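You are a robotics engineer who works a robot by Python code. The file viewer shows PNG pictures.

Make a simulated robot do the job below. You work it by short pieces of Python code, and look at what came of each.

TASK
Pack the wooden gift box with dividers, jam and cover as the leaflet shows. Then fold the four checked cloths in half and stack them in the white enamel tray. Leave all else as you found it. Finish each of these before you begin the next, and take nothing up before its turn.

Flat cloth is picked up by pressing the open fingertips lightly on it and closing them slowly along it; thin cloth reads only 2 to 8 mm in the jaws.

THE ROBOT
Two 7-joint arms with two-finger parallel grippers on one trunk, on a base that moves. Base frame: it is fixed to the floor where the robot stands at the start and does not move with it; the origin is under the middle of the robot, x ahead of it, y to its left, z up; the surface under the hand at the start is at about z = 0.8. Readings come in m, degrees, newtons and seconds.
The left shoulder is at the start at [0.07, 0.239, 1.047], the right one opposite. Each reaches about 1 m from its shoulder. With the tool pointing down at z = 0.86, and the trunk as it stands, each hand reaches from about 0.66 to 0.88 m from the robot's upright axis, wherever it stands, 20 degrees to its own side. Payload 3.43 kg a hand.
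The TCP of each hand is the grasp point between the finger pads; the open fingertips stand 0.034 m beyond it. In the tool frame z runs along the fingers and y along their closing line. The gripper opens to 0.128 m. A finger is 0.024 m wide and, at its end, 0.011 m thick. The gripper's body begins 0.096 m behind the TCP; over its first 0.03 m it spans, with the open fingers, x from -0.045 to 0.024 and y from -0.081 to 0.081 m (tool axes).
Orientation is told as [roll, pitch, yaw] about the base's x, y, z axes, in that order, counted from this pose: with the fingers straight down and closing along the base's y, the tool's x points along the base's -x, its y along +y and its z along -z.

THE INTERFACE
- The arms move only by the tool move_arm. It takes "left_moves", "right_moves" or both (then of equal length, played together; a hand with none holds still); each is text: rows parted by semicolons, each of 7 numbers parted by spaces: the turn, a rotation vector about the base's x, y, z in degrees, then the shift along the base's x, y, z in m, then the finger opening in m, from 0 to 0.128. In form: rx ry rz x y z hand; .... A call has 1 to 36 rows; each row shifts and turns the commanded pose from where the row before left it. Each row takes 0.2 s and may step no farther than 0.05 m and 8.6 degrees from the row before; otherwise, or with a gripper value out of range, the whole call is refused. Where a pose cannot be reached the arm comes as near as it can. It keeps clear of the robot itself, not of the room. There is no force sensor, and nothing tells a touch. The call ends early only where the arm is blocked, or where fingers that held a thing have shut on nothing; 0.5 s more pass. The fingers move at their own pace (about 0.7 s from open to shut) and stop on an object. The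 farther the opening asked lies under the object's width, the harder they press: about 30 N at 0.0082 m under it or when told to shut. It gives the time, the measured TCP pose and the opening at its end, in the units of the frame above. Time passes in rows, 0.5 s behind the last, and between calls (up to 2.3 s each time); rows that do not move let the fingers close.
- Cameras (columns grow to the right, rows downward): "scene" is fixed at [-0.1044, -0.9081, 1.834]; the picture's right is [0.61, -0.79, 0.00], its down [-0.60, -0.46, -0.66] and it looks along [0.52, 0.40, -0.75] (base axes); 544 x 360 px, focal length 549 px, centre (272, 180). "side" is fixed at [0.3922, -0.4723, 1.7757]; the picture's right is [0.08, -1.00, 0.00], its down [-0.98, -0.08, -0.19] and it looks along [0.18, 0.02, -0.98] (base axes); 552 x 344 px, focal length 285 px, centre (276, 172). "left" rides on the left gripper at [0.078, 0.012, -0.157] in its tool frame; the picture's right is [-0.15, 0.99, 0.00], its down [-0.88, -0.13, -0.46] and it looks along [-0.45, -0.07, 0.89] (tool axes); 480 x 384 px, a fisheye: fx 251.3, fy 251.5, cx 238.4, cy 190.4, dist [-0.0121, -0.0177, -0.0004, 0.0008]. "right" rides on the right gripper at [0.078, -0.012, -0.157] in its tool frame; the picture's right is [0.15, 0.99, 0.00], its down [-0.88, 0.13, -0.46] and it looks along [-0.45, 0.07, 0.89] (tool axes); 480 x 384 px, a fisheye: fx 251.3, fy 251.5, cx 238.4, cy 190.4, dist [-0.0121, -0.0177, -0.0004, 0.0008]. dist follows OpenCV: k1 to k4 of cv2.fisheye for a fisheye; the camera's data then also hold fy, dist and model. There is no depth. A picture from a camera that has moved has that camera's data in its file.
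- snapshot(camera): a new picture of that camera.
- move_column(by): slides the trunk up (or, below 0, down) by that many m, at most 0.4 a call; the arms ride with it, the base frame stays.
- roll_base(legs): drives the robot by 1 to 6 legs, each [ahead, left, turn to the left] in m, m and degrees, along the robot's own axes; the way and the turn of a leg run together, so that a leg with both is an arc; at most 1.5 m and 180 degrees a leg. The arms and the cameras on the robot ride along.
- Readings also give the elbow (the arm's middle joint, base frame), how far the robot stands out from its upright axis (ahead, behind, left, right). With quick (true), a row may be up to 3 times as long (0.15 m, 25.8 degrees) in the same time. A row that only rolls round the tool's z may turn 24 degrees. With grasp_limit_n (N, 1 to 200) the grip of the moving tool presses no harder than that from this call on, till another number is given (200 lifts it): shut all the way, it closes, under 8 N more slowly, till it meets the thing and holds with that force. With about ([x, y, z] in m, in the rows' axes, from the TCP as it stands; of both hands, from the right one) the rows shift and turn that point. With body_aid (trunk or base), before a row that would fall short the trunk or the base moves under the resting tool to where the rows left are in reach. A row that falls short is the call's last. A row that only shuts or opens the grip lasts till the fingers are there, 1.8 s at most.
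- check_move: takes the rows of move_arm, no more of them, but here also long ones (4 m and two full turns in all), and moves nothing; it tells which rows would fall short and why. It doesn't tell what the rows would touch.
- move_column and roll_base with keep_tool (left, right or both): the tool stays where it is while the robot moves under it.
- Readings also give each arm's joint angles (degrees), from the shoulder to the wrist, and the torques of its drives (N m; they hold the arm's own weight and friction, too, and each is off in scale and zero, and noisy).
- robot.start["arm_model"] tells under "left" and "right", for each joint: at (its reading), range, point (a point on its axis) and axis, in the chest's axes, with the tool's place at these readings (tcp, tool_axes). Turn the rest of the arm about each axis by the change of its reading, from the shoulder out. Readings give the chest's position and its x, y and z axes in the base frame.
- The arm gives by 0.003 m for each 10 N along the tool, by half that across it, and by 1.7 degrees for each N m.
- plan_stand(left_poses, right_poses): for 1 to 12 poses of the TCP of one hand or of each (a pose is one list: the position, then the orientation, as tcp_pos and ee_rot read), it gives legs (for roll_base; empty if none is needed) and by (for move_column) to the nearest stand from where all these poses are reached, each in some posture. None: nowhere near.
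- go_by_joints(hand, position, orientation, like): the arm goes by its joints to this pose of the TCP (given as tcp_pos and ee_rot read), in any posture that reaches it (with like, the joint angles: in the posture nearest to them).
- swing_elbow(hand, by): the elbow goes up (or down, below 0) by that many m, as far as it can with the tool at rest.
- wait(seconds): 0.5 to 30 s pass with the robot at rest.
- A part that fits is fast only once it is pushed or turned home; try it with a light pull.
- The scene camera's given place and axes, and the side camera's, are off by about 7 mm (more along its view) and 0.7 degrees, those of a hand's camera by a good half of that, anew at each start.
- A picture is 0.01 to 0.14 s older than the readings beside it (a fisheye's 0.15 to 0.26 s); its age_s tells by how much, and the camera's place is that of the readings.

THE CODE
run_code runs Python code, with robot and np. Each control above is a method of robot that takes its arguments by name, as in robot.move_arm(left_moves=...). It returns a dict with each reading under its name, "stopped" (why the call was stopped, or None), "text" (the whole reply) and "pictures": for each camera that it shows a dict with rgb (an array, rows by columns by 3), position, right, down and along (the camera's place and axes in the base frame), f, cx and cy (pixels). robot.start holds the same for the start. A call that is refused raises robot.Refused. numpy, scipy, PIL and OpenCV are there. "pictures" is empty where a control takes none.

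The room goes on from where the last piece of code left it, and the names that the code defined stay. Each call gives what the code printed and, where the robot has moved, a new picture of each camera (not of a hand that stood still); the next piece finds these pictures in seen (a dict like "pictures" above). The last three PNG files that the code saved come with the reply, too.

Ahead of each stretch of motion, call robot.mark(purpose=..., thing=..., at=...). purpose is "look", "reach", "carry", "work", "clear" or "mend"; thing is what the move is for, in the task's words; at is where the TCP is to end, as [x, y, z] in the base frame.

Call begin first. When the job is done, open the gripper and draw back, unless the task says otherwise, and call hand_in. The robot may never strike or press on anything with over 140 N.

Request:
begin()

```text
The code runs in /workdir/runs/start0.
time: 0.0
left_tcp_pos: [0.5823, -0.1032, 0.9809]
left_ee_rot: [0.1, 0.1, 0.0]
left_finger_gap: 0.1279
left_joint angles: [103.4, 1.4, -81.9, 78.7, -78.4, 100.6, -100.6]
left_joint torques: [24.3, 1.38, 9.76, -0.87, 0.23, -0.11, 0.23]
left_elbow: [0.486, 0.217, 1.151]
right_tcp_pos: [0.4063, -0.4454, 1.0175]
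right_ee_rot: [-0.1, 0.1, 0.1]
right_finger_gap: 0.1279
right_joint angles: [154.7, 74.5, -128.5, 120.8, 115.4, -103.5, 43.6]
right_joint torques: [12.38, -17.55, 8.14, -4.17, 0.06, 0.04, 0.12]
right_elbow: [0.148, -0.645, 1.164]
trunk travel left (down, up): [-0.527, 0.413]
robot x, y, heading: [-0.0007, 0.0004, -0.6]
stands out: [0.63, 0.3, 0.3, 0.73]
chest position: [0.0037, -0.0023, 1.0466]
chest axes: [[1.0, 0.0, -0.0035], [0.0, 1.0, 0.0022], [0.0035, -0.0022, 1.0]]
at 0 s; pictures: scene, right, left, side
```

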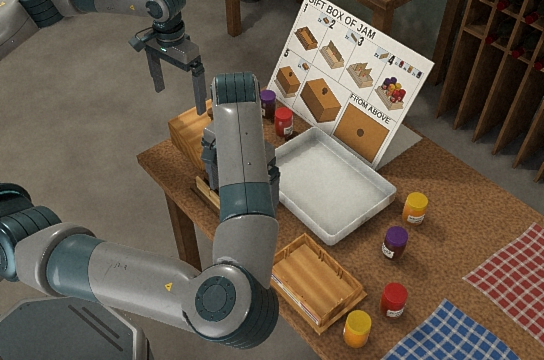

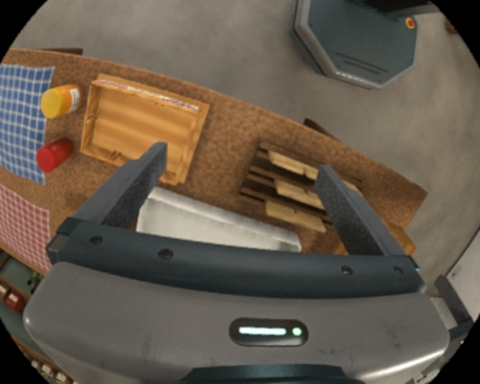

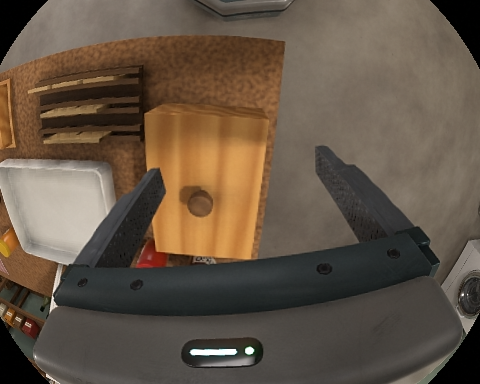

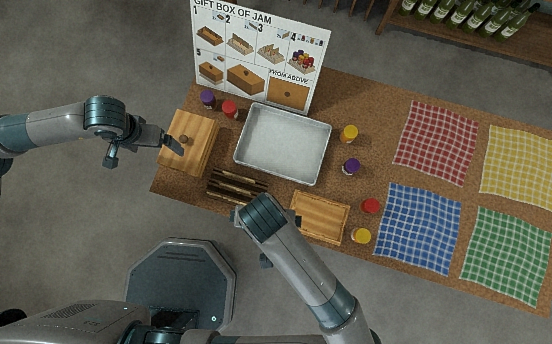

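```python
from PIL import Image
import cv2
print(robot.start.keys())
P=robot.start['pictures']
for k,v in P.items():
    print(k,{a:(b if a!='rgb' else b.shape) for a,b in v.items()})
def crop(img,box,s,name):
    im=Image.fromarray(img).crop(box); im=im.resize((im.width*s,im.height*s),Image.BICUBIC); im.save(name)
crop(P['scene']['rgb'],(255,0,445,175),6,'a.png')
crop(P['side']['rgb'],(180,0,340,120),7,'b.png')
crop(P['side']['rgb'],(140,80,400,260),5,'c.png')
print(robot.start['arm_model'])
print(robot.start['text'])
```

```text
dict_keys(['stopped', 'text', 'time', 'left_tcp_pos', 'left_ee_rot', 'left_finger_gap', 'left_joint angles', 'left_joint torques', 'left_elbow', 'right_tcp_pos', 'right_ee_rot', 'right_finger_gap', 'right_joint angles', 'right_joint torques', 'right_elbow', 'trunk travel left (down, up)', 'robot x, y, heading', 'stands out', 'chest position', 'chest axes', 'pictures', 'arm_model'])
scene {'position': array([-0.1044, -0.9081,  1.834 ]), 'right': array([ 0.6071, -0.7947,  0.    ]), 'down': array([-0.5977, -0.4566, -0.659 ]), 'along': array([ 0.5236,  0.4   , -0.7522]), 'f': 548.9, 'cx': 272.0, 'cy': 180.0, 'age_s': 0.046, 'rgb': (360, 544, 3)}
right {'position': array([ 0.3293, -0.4566,  1.1751]), 'right': array([-0.1482,  0.989 , -0.    ]), 'down': array([0.8812, 0.132 , 0.454 ]), 'along': array([ 0.449 ,  0.0673, -0.8909]), 'f': 251.3, 'cx': 238.4, 'cy': 190.4, 'fy': 251.5, 'dist': array([-0.0121, -0.0177, -0.0004,  0.0008]), 'model': 'fisheye', 'age_s': 0.229, 'rgb': (384, 480, 3)}
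left {'position': array([ 0.5048, -0.0922,  1.137 ]), 'right': array([0.1468, 0.9891, 0.0022]), 'down': array([ 0.8812, -0.1318,  0.4541]), 'along': array([ 0.4494, -0.0647, -0.891 ]), 'f': 251.3, 'cx': 238.4, 'cy': 190.4, 'fy': 251.5, 'dist': array([-0.0121, -0.0177, -0.0004,  0.0008]), 'model': 'fisheye', 'age_s': 0.213, 'rgb': (384, 480, 3)}
side {'position': array([ 0.3922, -0.4723,  1.7757]), 'right': array([ 0.0849, -0.9964,  0.    ]), 'down': array([-0.9791, -0.0835, -0.1854]), 'along': array([ 0.1847,  0.0157, -0.9827]), 'f': 285.2, 'cx': 276.0, 'cy': 172.0, 'age_s': 0.1, 'rgb': (344, 552, 3)}
{'left': {'at': [103.4, 1.37, -81.91, 78.75, -78.43, 100.57, -100.59], 'range': [[-66.0, 170.0], [-23.0, 147.0], [-147.0, 147.0], [2.0, 144.0], [-164.0, 164.0], [-115.0, 115.0], [-172.0, 172.0]], 'point': [[0.0663, 0.1656, 0.0002], [0.0663, 0.2417, 0.0001], [0.1912, 0.2449, 0.0303], [0.4822, 0.2199, 0.1055], [0.5328, 0.123, 0.1323], [0.5739, -0.0981, 0.1752], [0.5742, -0.0983, 0.1202]], 'axis': [[0.0, -1.0, 0.0022], [-0.2352, 0.0021, 0.972], [-0.9717, -0.0244, -0.235], [0.2361, -0.1428, -0.9612], [-0.1796, 0.9657, -0.1876], [0.9829, 0.1839, 0.0054], [-0.0061, 0.0032, 1.0]], 'slides': [False, False, False, False, False, False, False], 'tcp': [0.5753, -0.0988, -0.0608], 'tool_axes': [[-1.0, -0.0002, -0.0061], [-0.0002, 1.0, -0.0032], [0.0061, -0.0032, -1.0]]}, 'right': {'at': [154.7, 74.47, -128.53, 120.79, 115.38, -103.52, 43.61], 'range': [[-66.0, 170.0], [-23.0, 147.0], [-147.0, 147.0], [2.0, 144.0], [-164.0, 164.0], [-115.0, 115.0], [-172.0, 172.0]], 'point': [[0.0663, -0.161, 0.001], [0.0663, -0.2371, 0.0011], [0.0809, -0.3609, 0.0326], [0.1438, -0.6428, 0.1195], [0.2373, -0.5937, 0.1586], [0.3977, -0.4396, 0.2121], [0.3981, -0.4399, 0.1571]], 'axis': [[0.0, -1.0, 0.0022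], [0.9056, -0.0009, -0.4241], [0.1136, -0.963, 0.2446], [-0.4539, 0.1687, 0.8749], [0.7011, 0.6736, 0.2339], [0.6914, -0.7224, 0.0081], [0.0057, -0.0058, -1.0]], 'slides': [False, False, False, False, False, False, False], 'tcp': [0.3991, -0.4409, -0.0239], 'tool_axes': [[-1.0, -0.0023, -0.0057], [-0.0023, 1.0, -0.0058], [0.0057, -0.0058, -1.0]]}}
time: 0.0
left_tcp_pos: [0.5823, -0.1032, 0.9809]
left_ee_rot: [0.1, 0.1, 0.0]
left_finger_gap: 0.1279
left_joint angles: [103.4, 1.4, -81.9, 78.7, -78.4, 100.6, -100.6]
left_joint torques: [24.3, 1.38, 9.76, -0.87, 0.23, -0.11, 0.23]
left_elbow: [0.486, 0.217, 1.151]
right_tcp_pos: [0.4063, -0.4454, 1.0175]
right_ee_rot: [-0.1, 0.1, 0.1]
right_finger_gap: 0.1279
right_joint angles: [154.7, 74.5, -128.5, 120.8, 115.4, -103.5, 43.6]
right_joint torques: [12.38, -17.55, 8.14, -4.17, 0.06, 0.04, 0.12]
right_elbow: [0.148, -0.645, 1.164]
trunk travel left (down, up): [-0.527, 0.413]
robot x, y, heading: [-0.0007, 0.0004, -0.6]
stands out: [0.63, 0.3, 0.3, 0.73]
chest position: [0.0037, -0.0023, 1.0466]
chest axes: [[1.0, 0.0, -0.0035], [0.0, 1.0, 0.0022], [0.0035, -0.0022, 1.0]]
at 0 s; pictures: a.png, b.png, c.png
```

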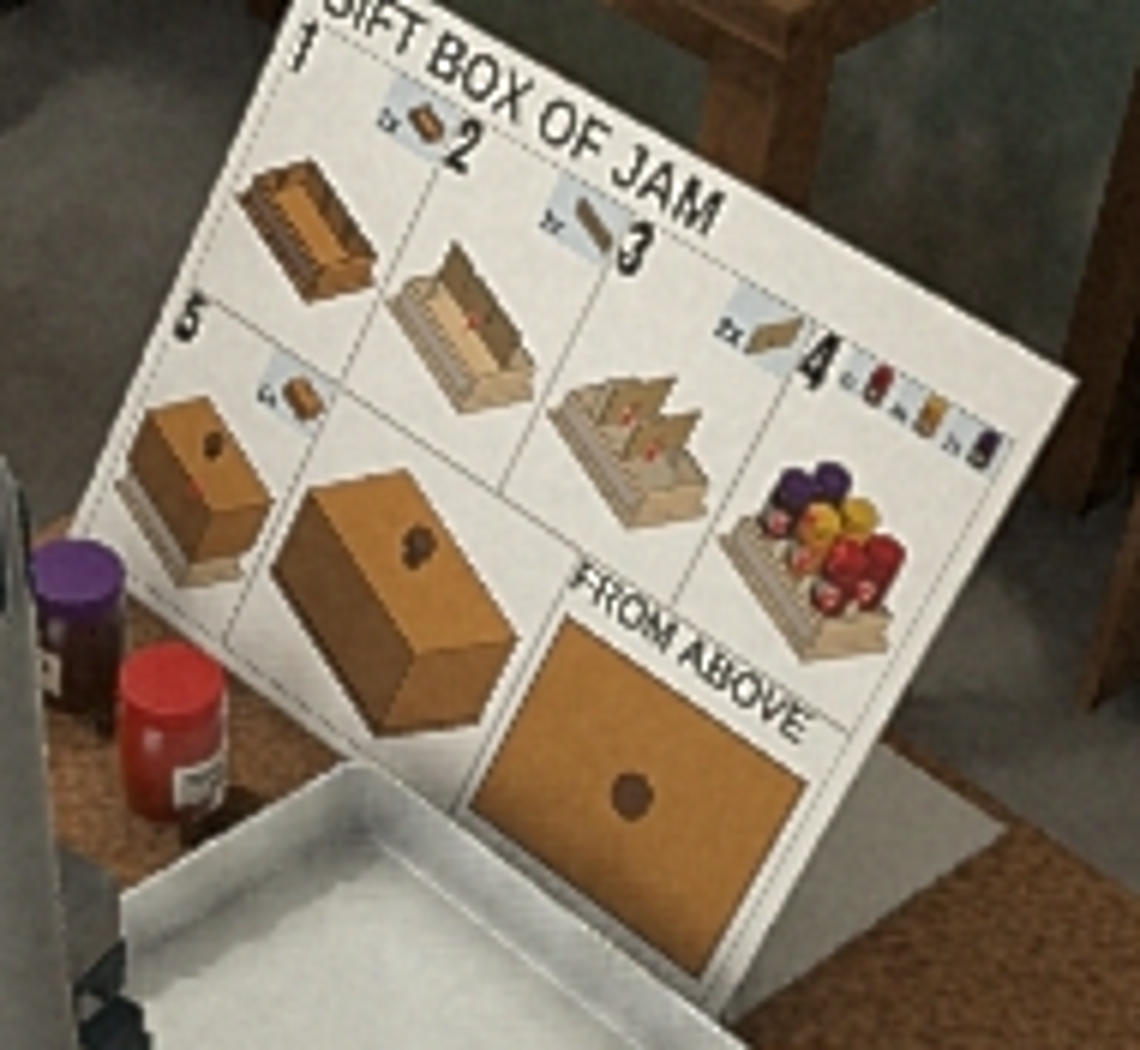

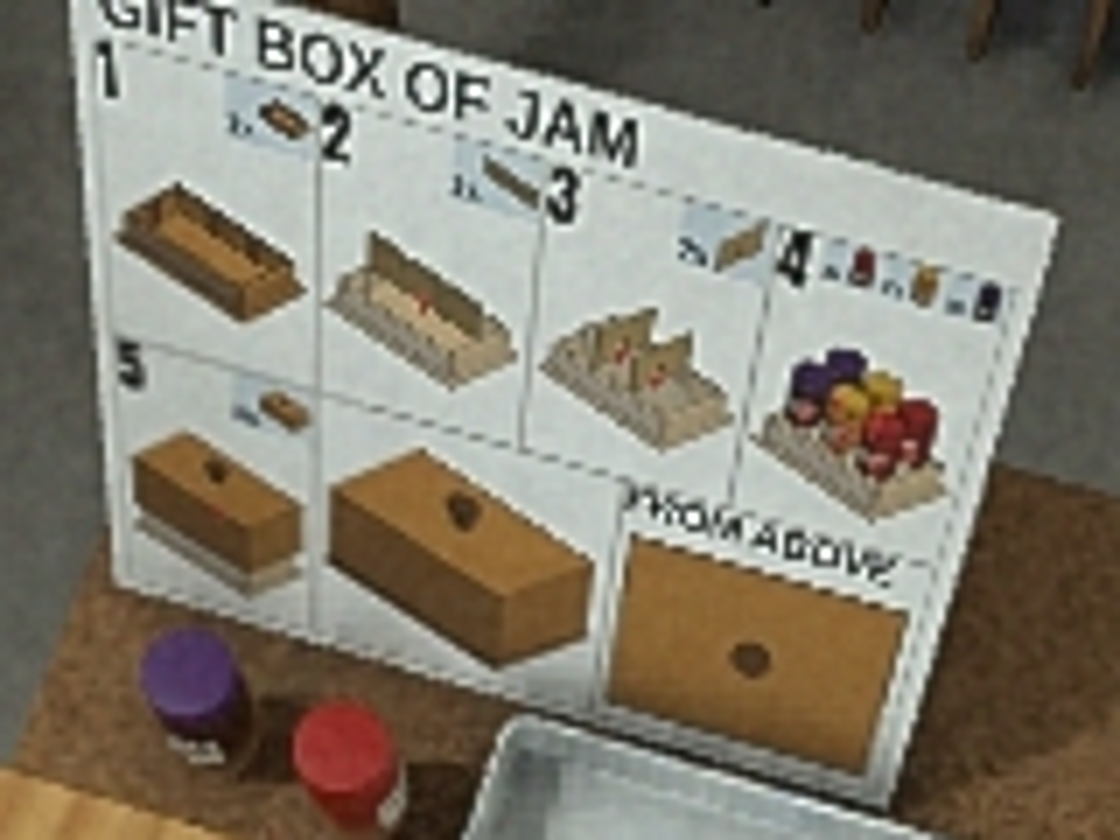

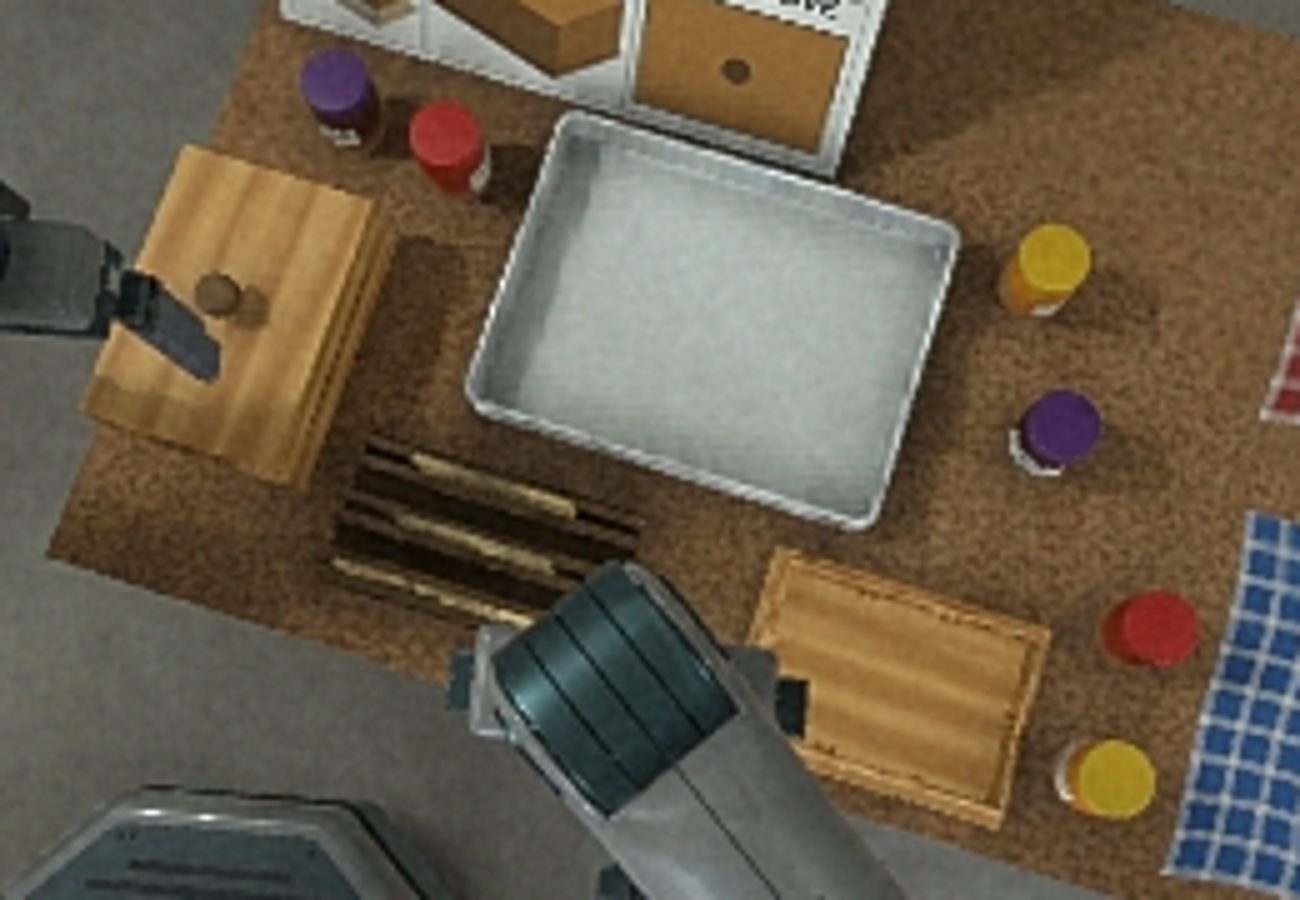

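```python
def avg(cam,n=10):
    ims=[];
    for i in range(n):
        r=robot.snapshot(camera=cam); p=r['pictures'][cam]; ims.append(p['rgb'].astype(float))
    p=dict(p); p['rgb']=np.clip(np.mean(ims,0),0,255).astype(np.uint8); p['f32']=np.mean(ims,0); return p
S0={c:avg(c,12) for c in ['scene','side','left','right']}
def crop(img,box,s,name=None):
    im=Image.fromarray(img).crop(box); im=im.resize((int(im.width*s),int(im.height*s)),Image.LANCZOS)
    if name: im.save(name)
    return im
crop(S0['scene']['rgb'],(285,5,430,125),9,'a.png')
crop(S0['left']['rgb'],(0,40,200,200),6,'b.png')
crop(S0['right']['rgb'],(30,50,380,260),4,'c.png')
```

```text
at 0 s; pictures: a.png, b.png, c.png
```

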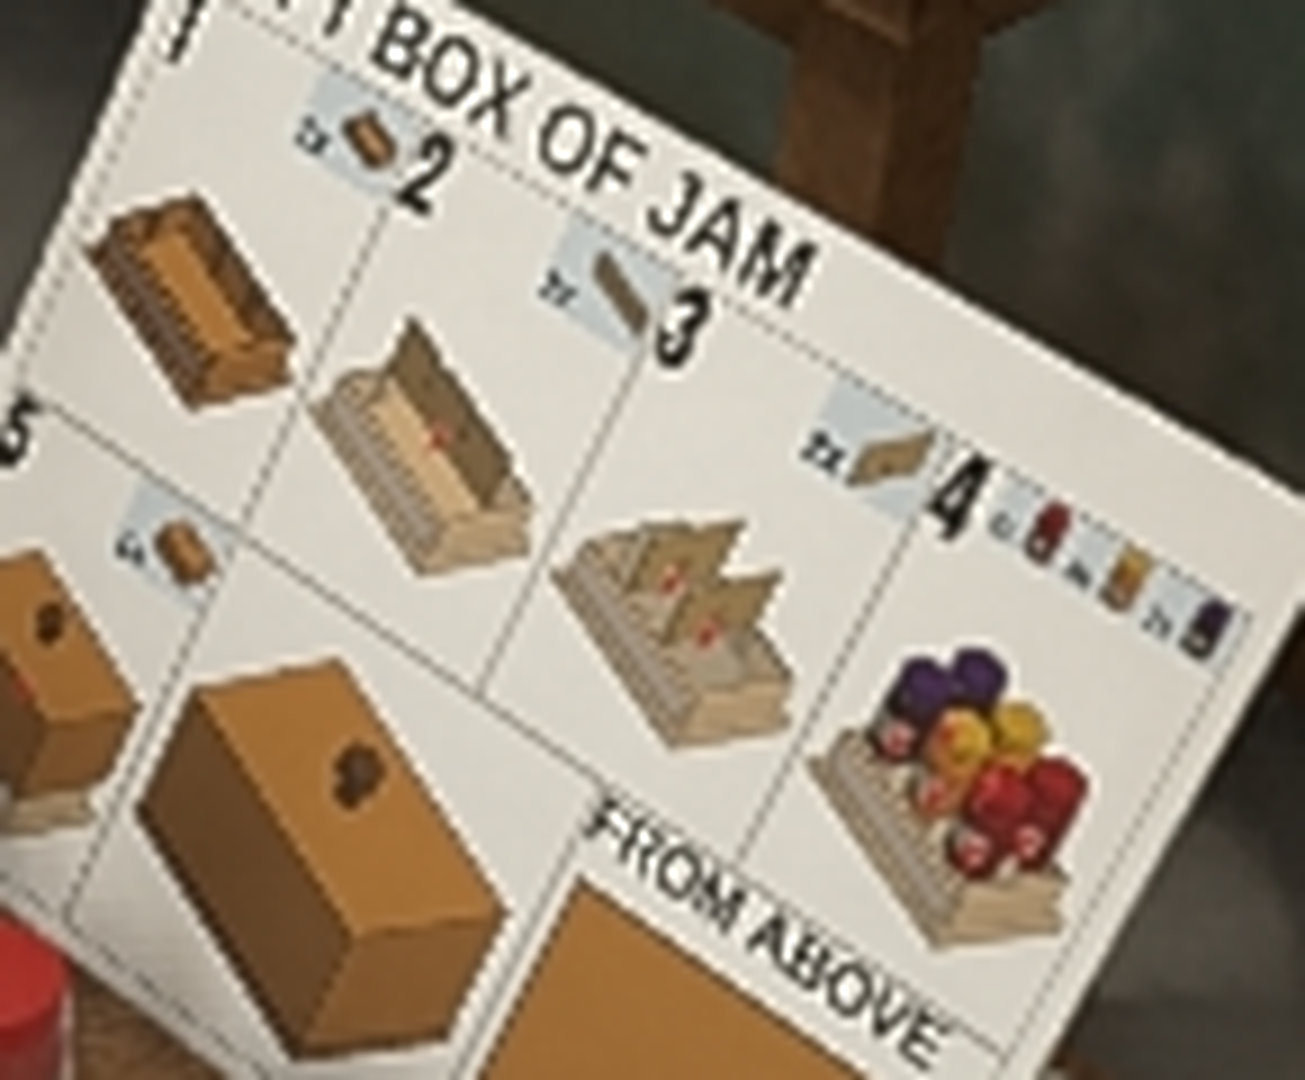

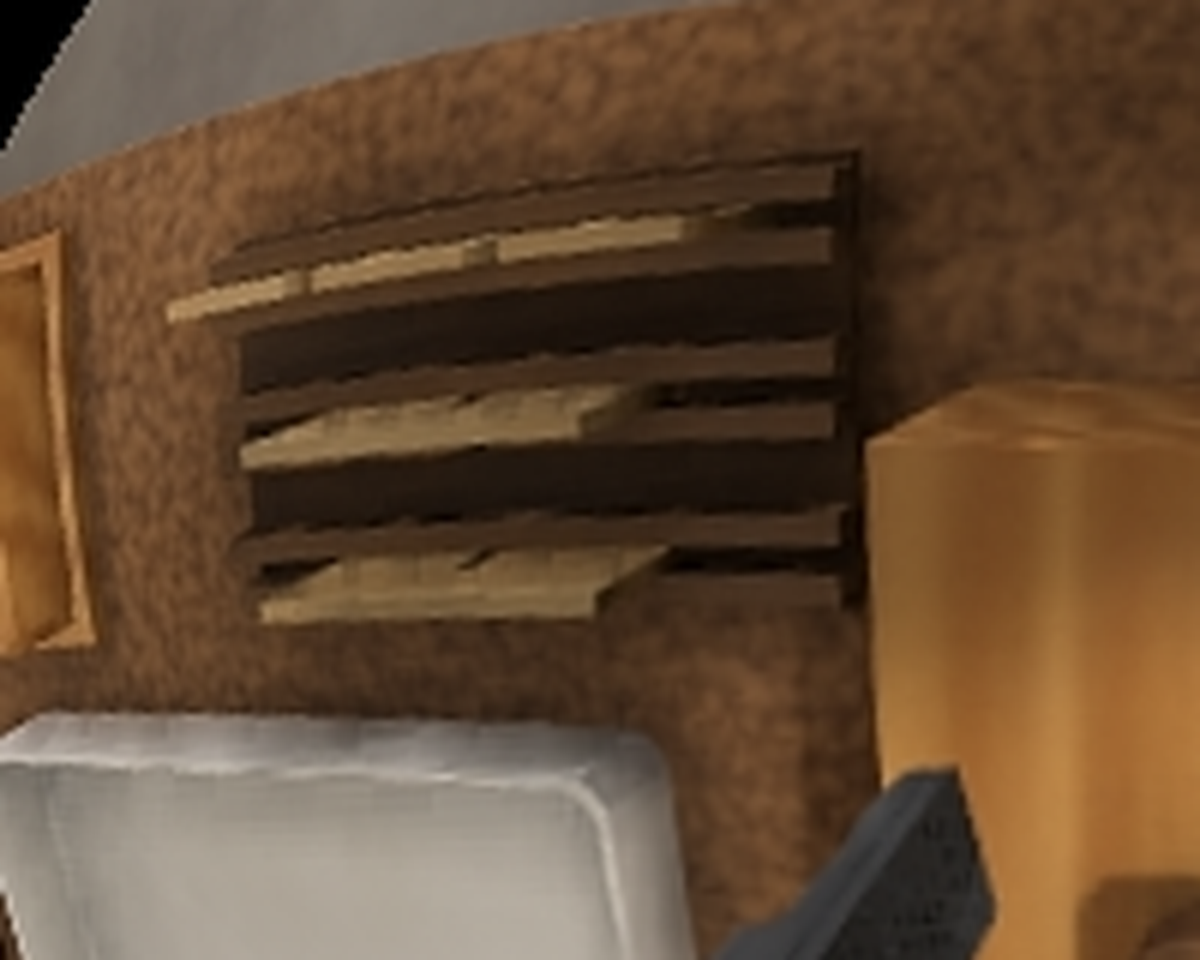

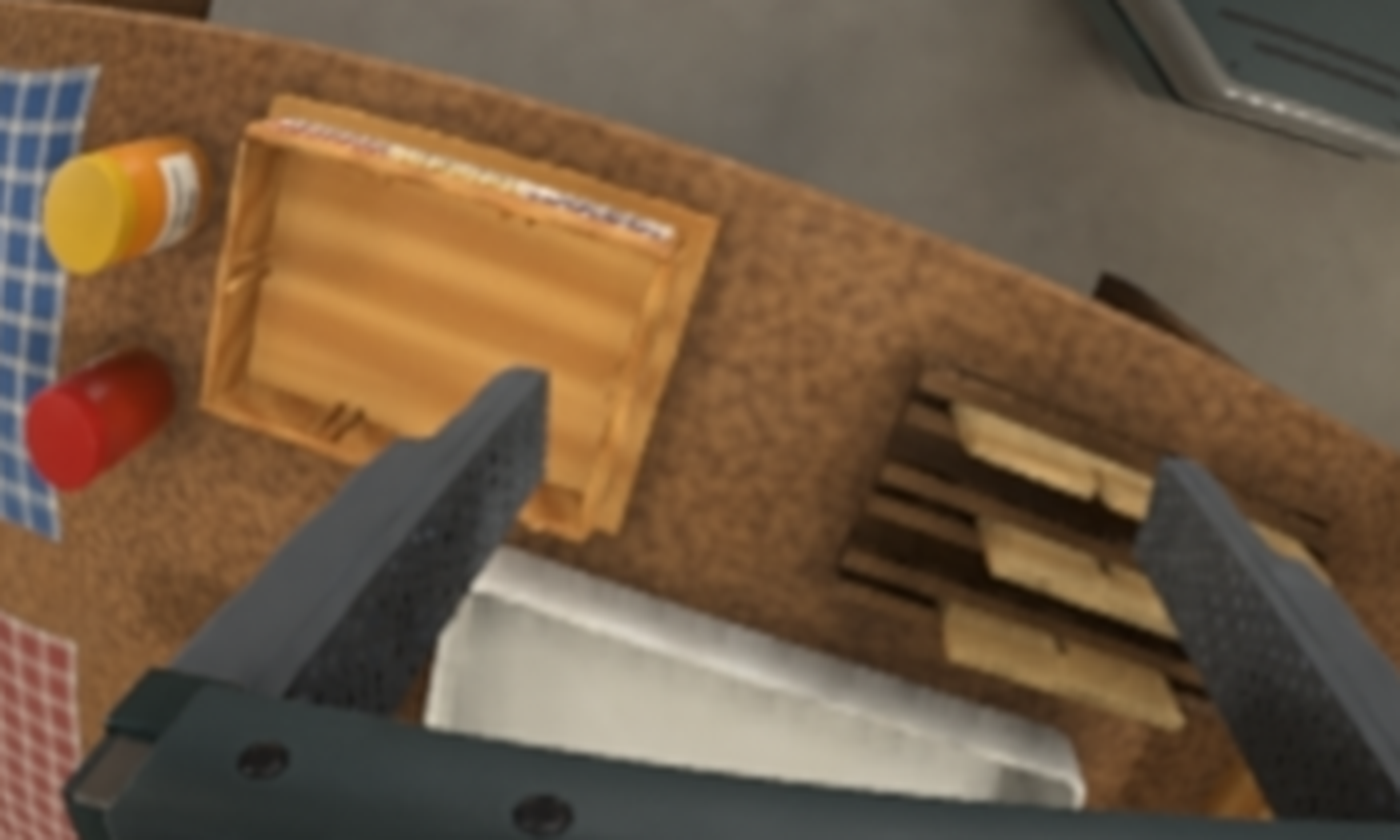

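```python
from scipy.spatial.transform import Rotation as Rot
from scipy.optimize import least_squares
from PIL import ImageDraw
def camR(p): 
    R=np.array([p['right'],p['down'],p['along']],float)
    u,s,vt=np.linalg.svd(R); return u@vt
def proj(p,X):
    X=np.asarray(X,float); Q=(X-p['position'])@camR(p).T
    if p.get('model')=='fisheye':
        r=np.hypot(Q[...,0],Q[...,1])+1e-12; th=np.arctan2(r,Q[...,2]); k=p['dist']
        td=th*(1+k[0]*th**2+k[1]*th**4+k[2]*th**6+k[3]*th**8)
        return np.stack([p['cx']+p['f']*td*Q[...,0]/r,p['cy']+p['fy']*td*Q[...,1]/r],-1)
    return np.stack([p['cx']+p['f']*Q[...,0]/Q[...,2],p['cy']+p['f']*Q[...,1]/Q[...,2]],-1)
def ray(p,uv):
    uv=np.asarray(uv,float)
    if p.get('model')=='fisheye':
        a=(uv[...,0]-p['cx'])/p['f']; b=(uv[...,1]-p['cy'])/p['fy']; td=np.hypot(a,b)+1e-12; th=td.copy(); k=p['dist']
        for i in range(20): th=td/(1+k[0]*th**2+k[1]*th**4+k[2]*th**6+k[3]*th**8)
        d=np.stack([np.sin(th)*a/td,np.sin(th)*b/td,np.cos(th)],-1)
    else:
        d=np.stack([(uv[...,0]-p['cx'])/p['f'],(uv[...,1]-p['cy'])/p['f'],np.ones(uv.shape[:-1])],-1); d/=np.linalg.norm(d,axis=-1,keepdims=True)
    return d@camR(p)
def onz(p,uv,z):
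    d=ray(p,uv); t=(z-p['position'][2])/d[...,2]; return p['position']+d*t[...,None]
def tri(obs):
    A=np.zeros((3,3)); b=np.zeros(3)
    for p,uv in obs:
        d=ray(p,uv); M=np.eye(3)-np.outer(d,d); A+=M; b+=M@p['position']
    X=np.linalg.solve(A,b); return X,[np.round(proj(p,X)-np.array(uv),1) for p,uv in obs]
def top(p,z,xr,yr,res=0.001,name=None,grid=0.05):
    xs=np.arange(xr[1],xr[0],-res); ys=np.arange(yr[1],yr[0],-res)
    Y,X=np.meshgrid(ys,xs); uv=proj(p,np.stack([X,Y,np.full_like(X,z)],-1)).astype(np.float32)
    im=Image.fromarray(cv2.remap(p['rgb'],uv[...,0],uv[...,1],cv2.INTER_CUBIC))
    if grid:
        d=ImageDraw.Draw(im,'RGBA')
        for x in np.arange(np.ceil(xr[0]/grid)*grid,xr[1],grid):
            r=(xr[1]-x)/res; d.line([(0,r),(im.width,r)],fill=(0,255,255,70)); d.text((2,r),f'{x:.2f}',fill=(255,255,0,255))
        for y in np.arange(np.ceil(yr[0]/grid)*grid,yr[1],grid):
            c=(yr[1]-y)/res; d.line([(c,0),(c,im.height)],fill=(0,255,255,70)); d.text((c+2,2),f'{y:.2f}',fill=(255,255,0,255))
    if name: im.save(name)
    return im
def gcrop(p,box,s,name=None,step=10,pts=None,lines=None):
    im=crop(p['rgb'],box,s); d=ImageDraw.Draw(im,'RGBA')
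    T=lambda uv:((uv[0]+0.5-box[0])*s,(uv[1]+0.5-box[1])*s)
    if step:
        for u in range((box[0]//step+1)*step,box[2],step):
            c=(u+0.5-box[0])*s; d.line([(c,0),(c,im.height)],fill=(0,255,255,45)); d.text((c+1,1),str(u),fill=(255,255,0,255))
        for v in range((box[1]//step+1)*step,box[3],step):
            r=(v+0.5-box[1])*s; d.line([(0,r),(im.width,r)],fill=(0,255,255,45)); d.text((1,r),str(v),fill=(255,255,0,255))
    if pts is not None:
        for X in pts:
            c,r=T(proj(p,X)); d.ellipse([c-2,r-2,c+2,r+2],fill=(0,255,0,255))
    if lines is not None:
        for L in lines:
            L=np.asarray(L,float)
            for a,b in zip(L[:-1],L[1:]):
                uv=proj(p,np.linspace(a,b,12)); d.line([T(x) for x in uv],fill=(0,255,0,200))
    if name: im.save(name)
    return im
top(S0['side'],0.8,(0.0,1.0),(-1.5,0.1),0.00115,'a.png',0.1)
gcrop(S0['scene'],(240,185,450,360),6,'b.png')
gcrop(S0['side'],(270,110,400,255),8,'c.png')
```

```text
at 0 s; pictures: a.png, b.png, c.png
```

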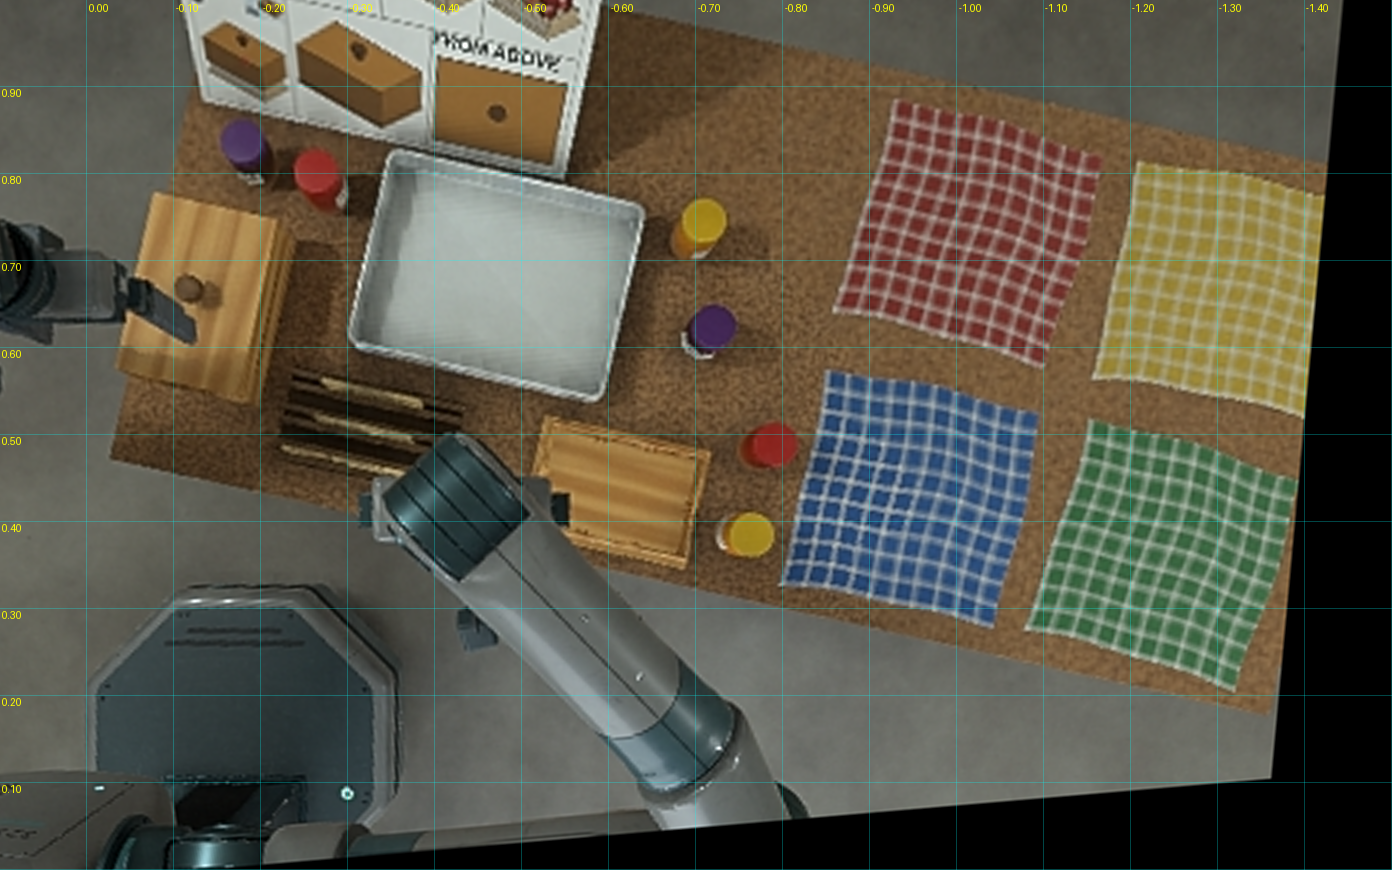

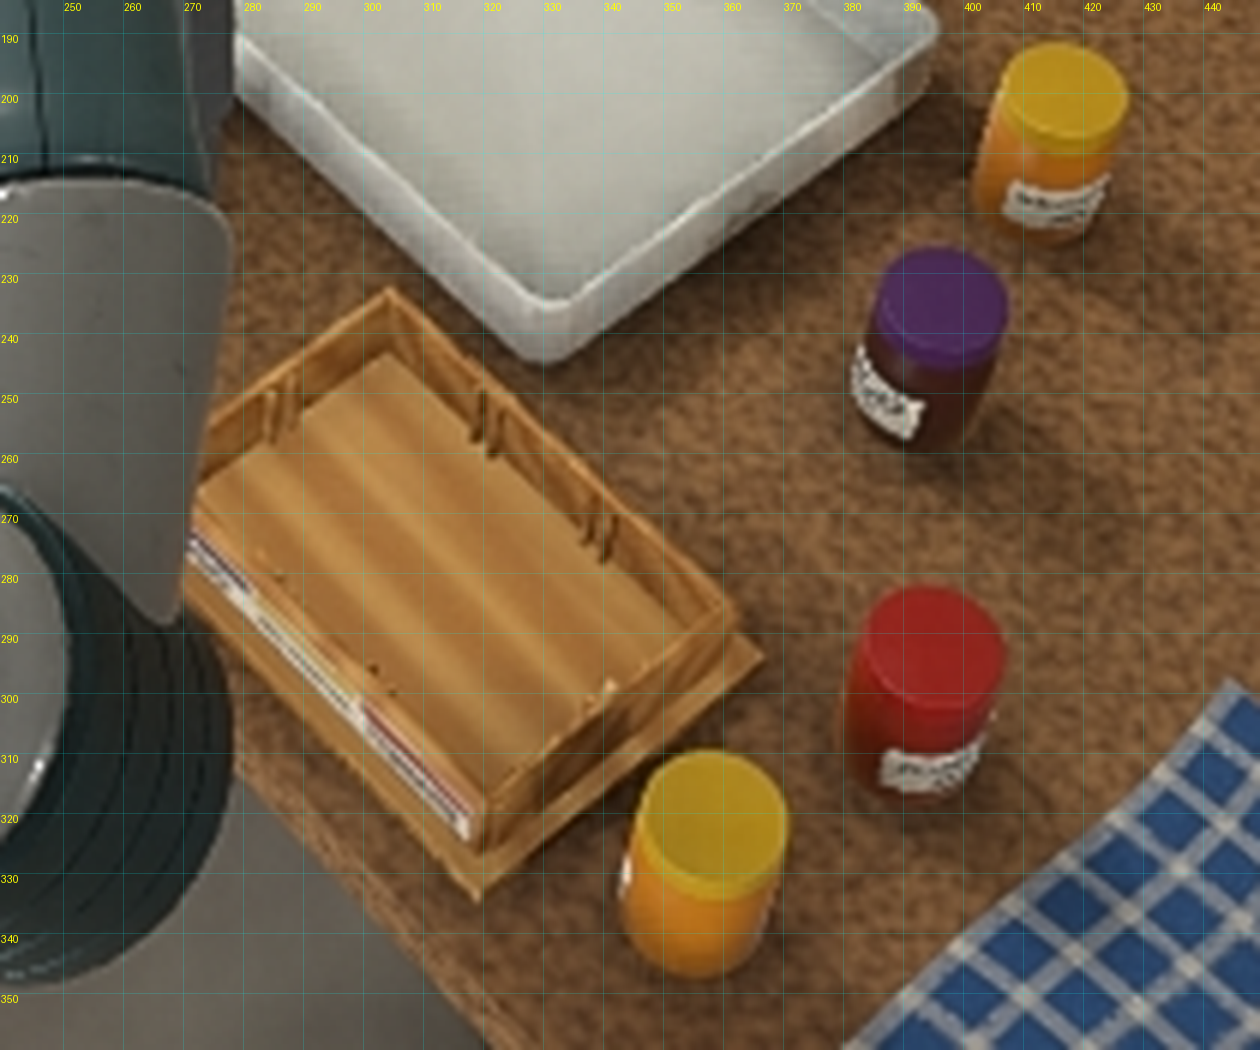

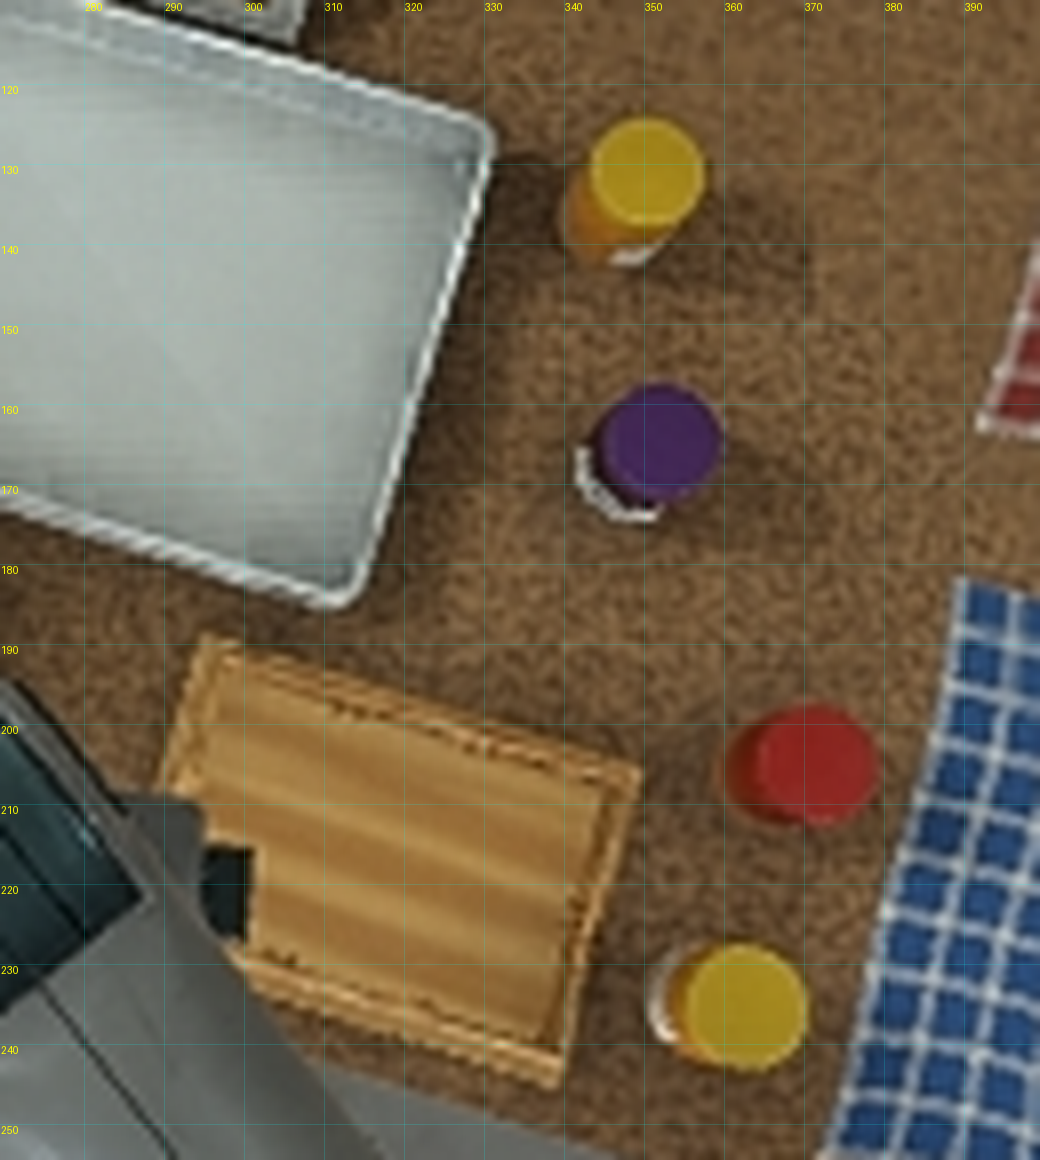

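```python
gcrop(S0['right'],(25,60,225,200),7,'a.png')
gcrop(S0['left'],(0,50,160,160),8,'b.png')
gcrop(S0['side'],(140,80,290,220),8,'c.png')
```

```text
at 0 s; pictures: a.png, b.png, c.png
```

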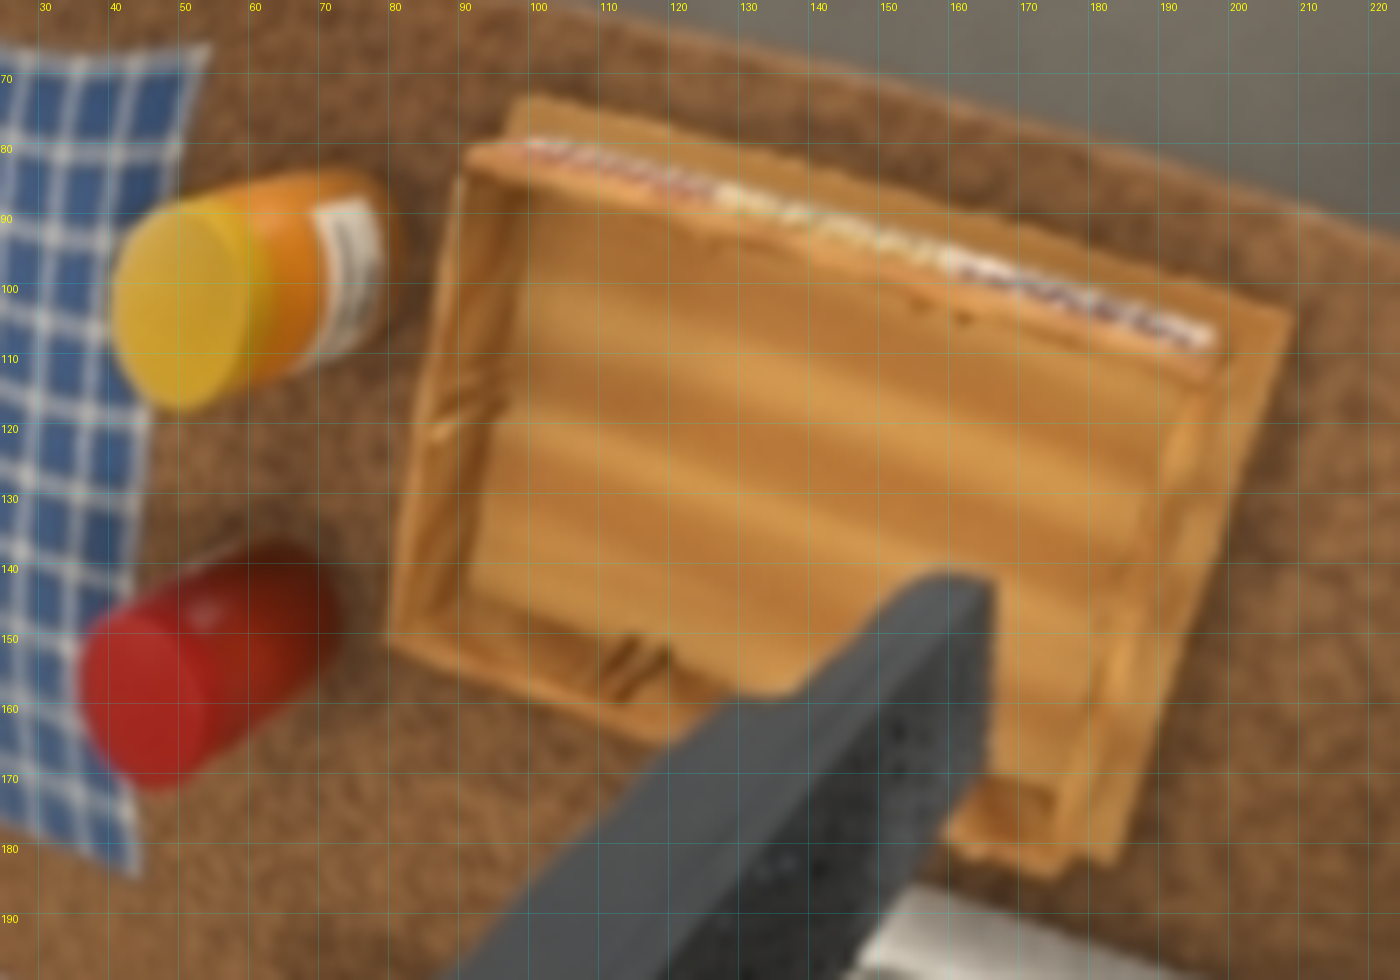

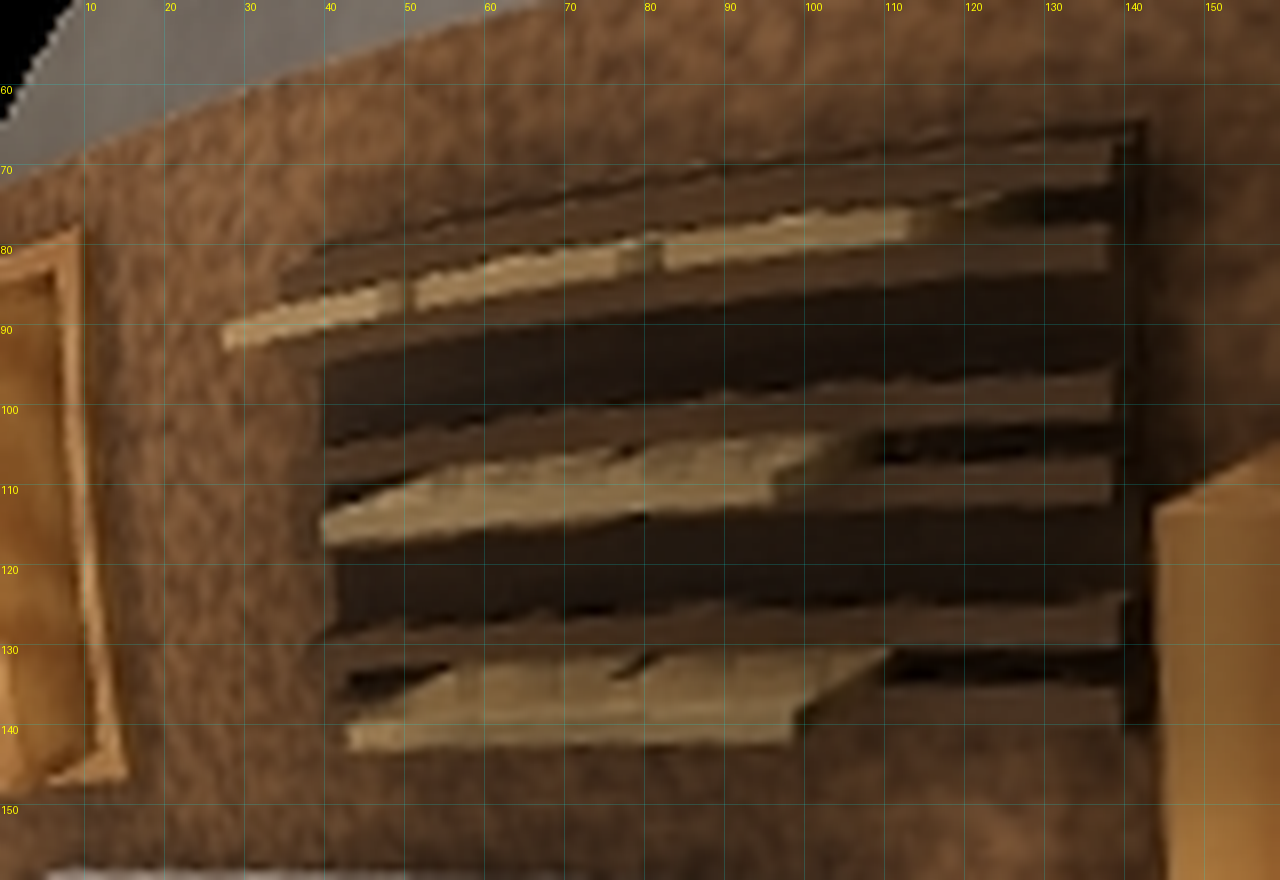

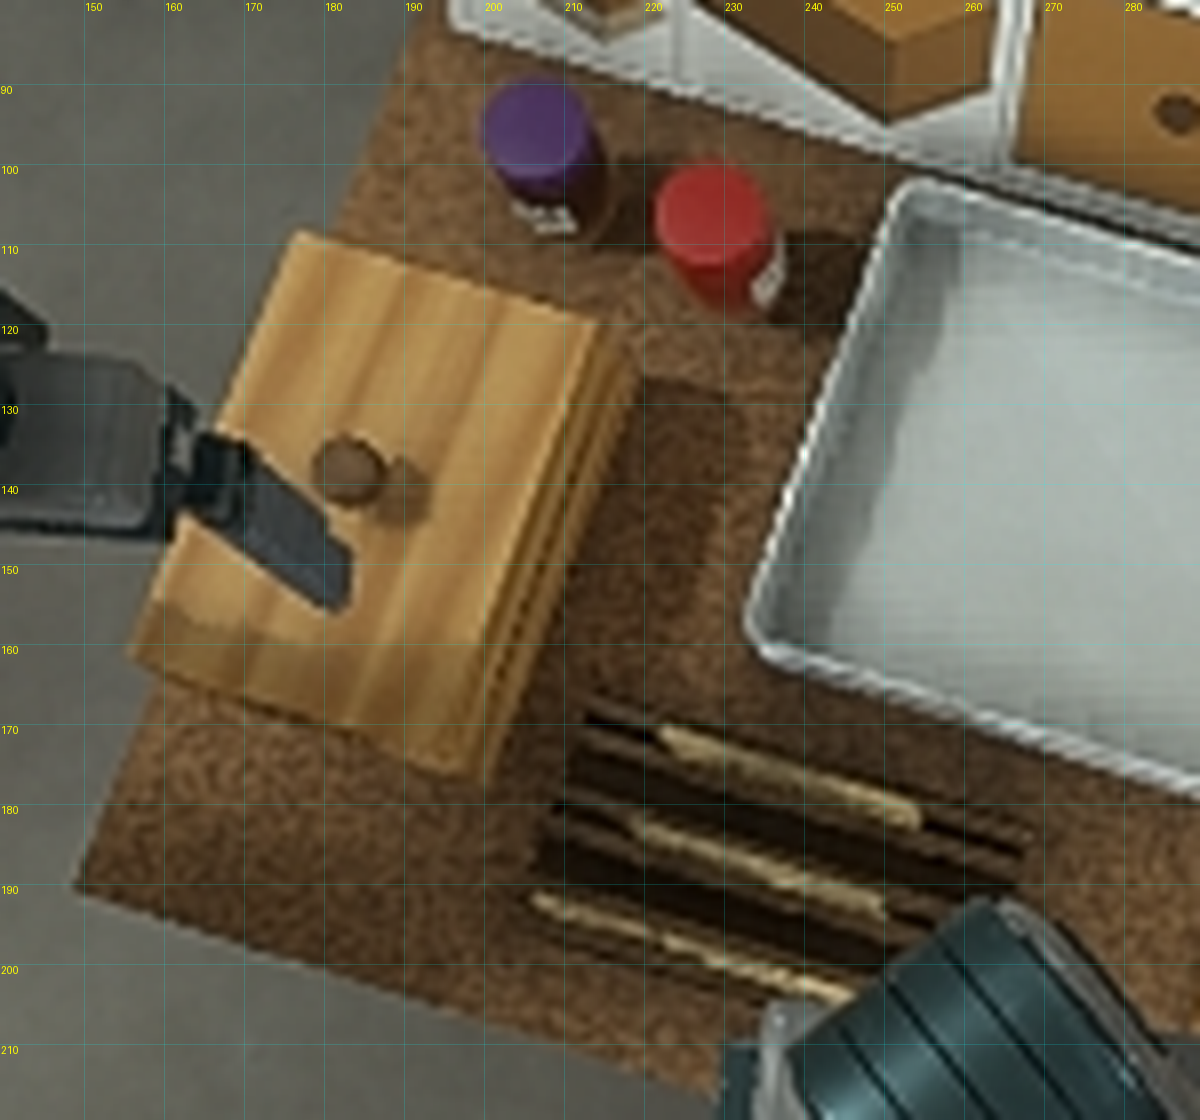

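```python
gcrop(S0['left'],(120,25,300,280),4.5,'a.png')
gcrop(S0['scene'],(125,80,305,230),7,'b.png')
gcrop(S0['right'],(225,125,440,265),6,'c.png')
```

```text
at 0 s; pictures: a.png, b.png, c.png
```

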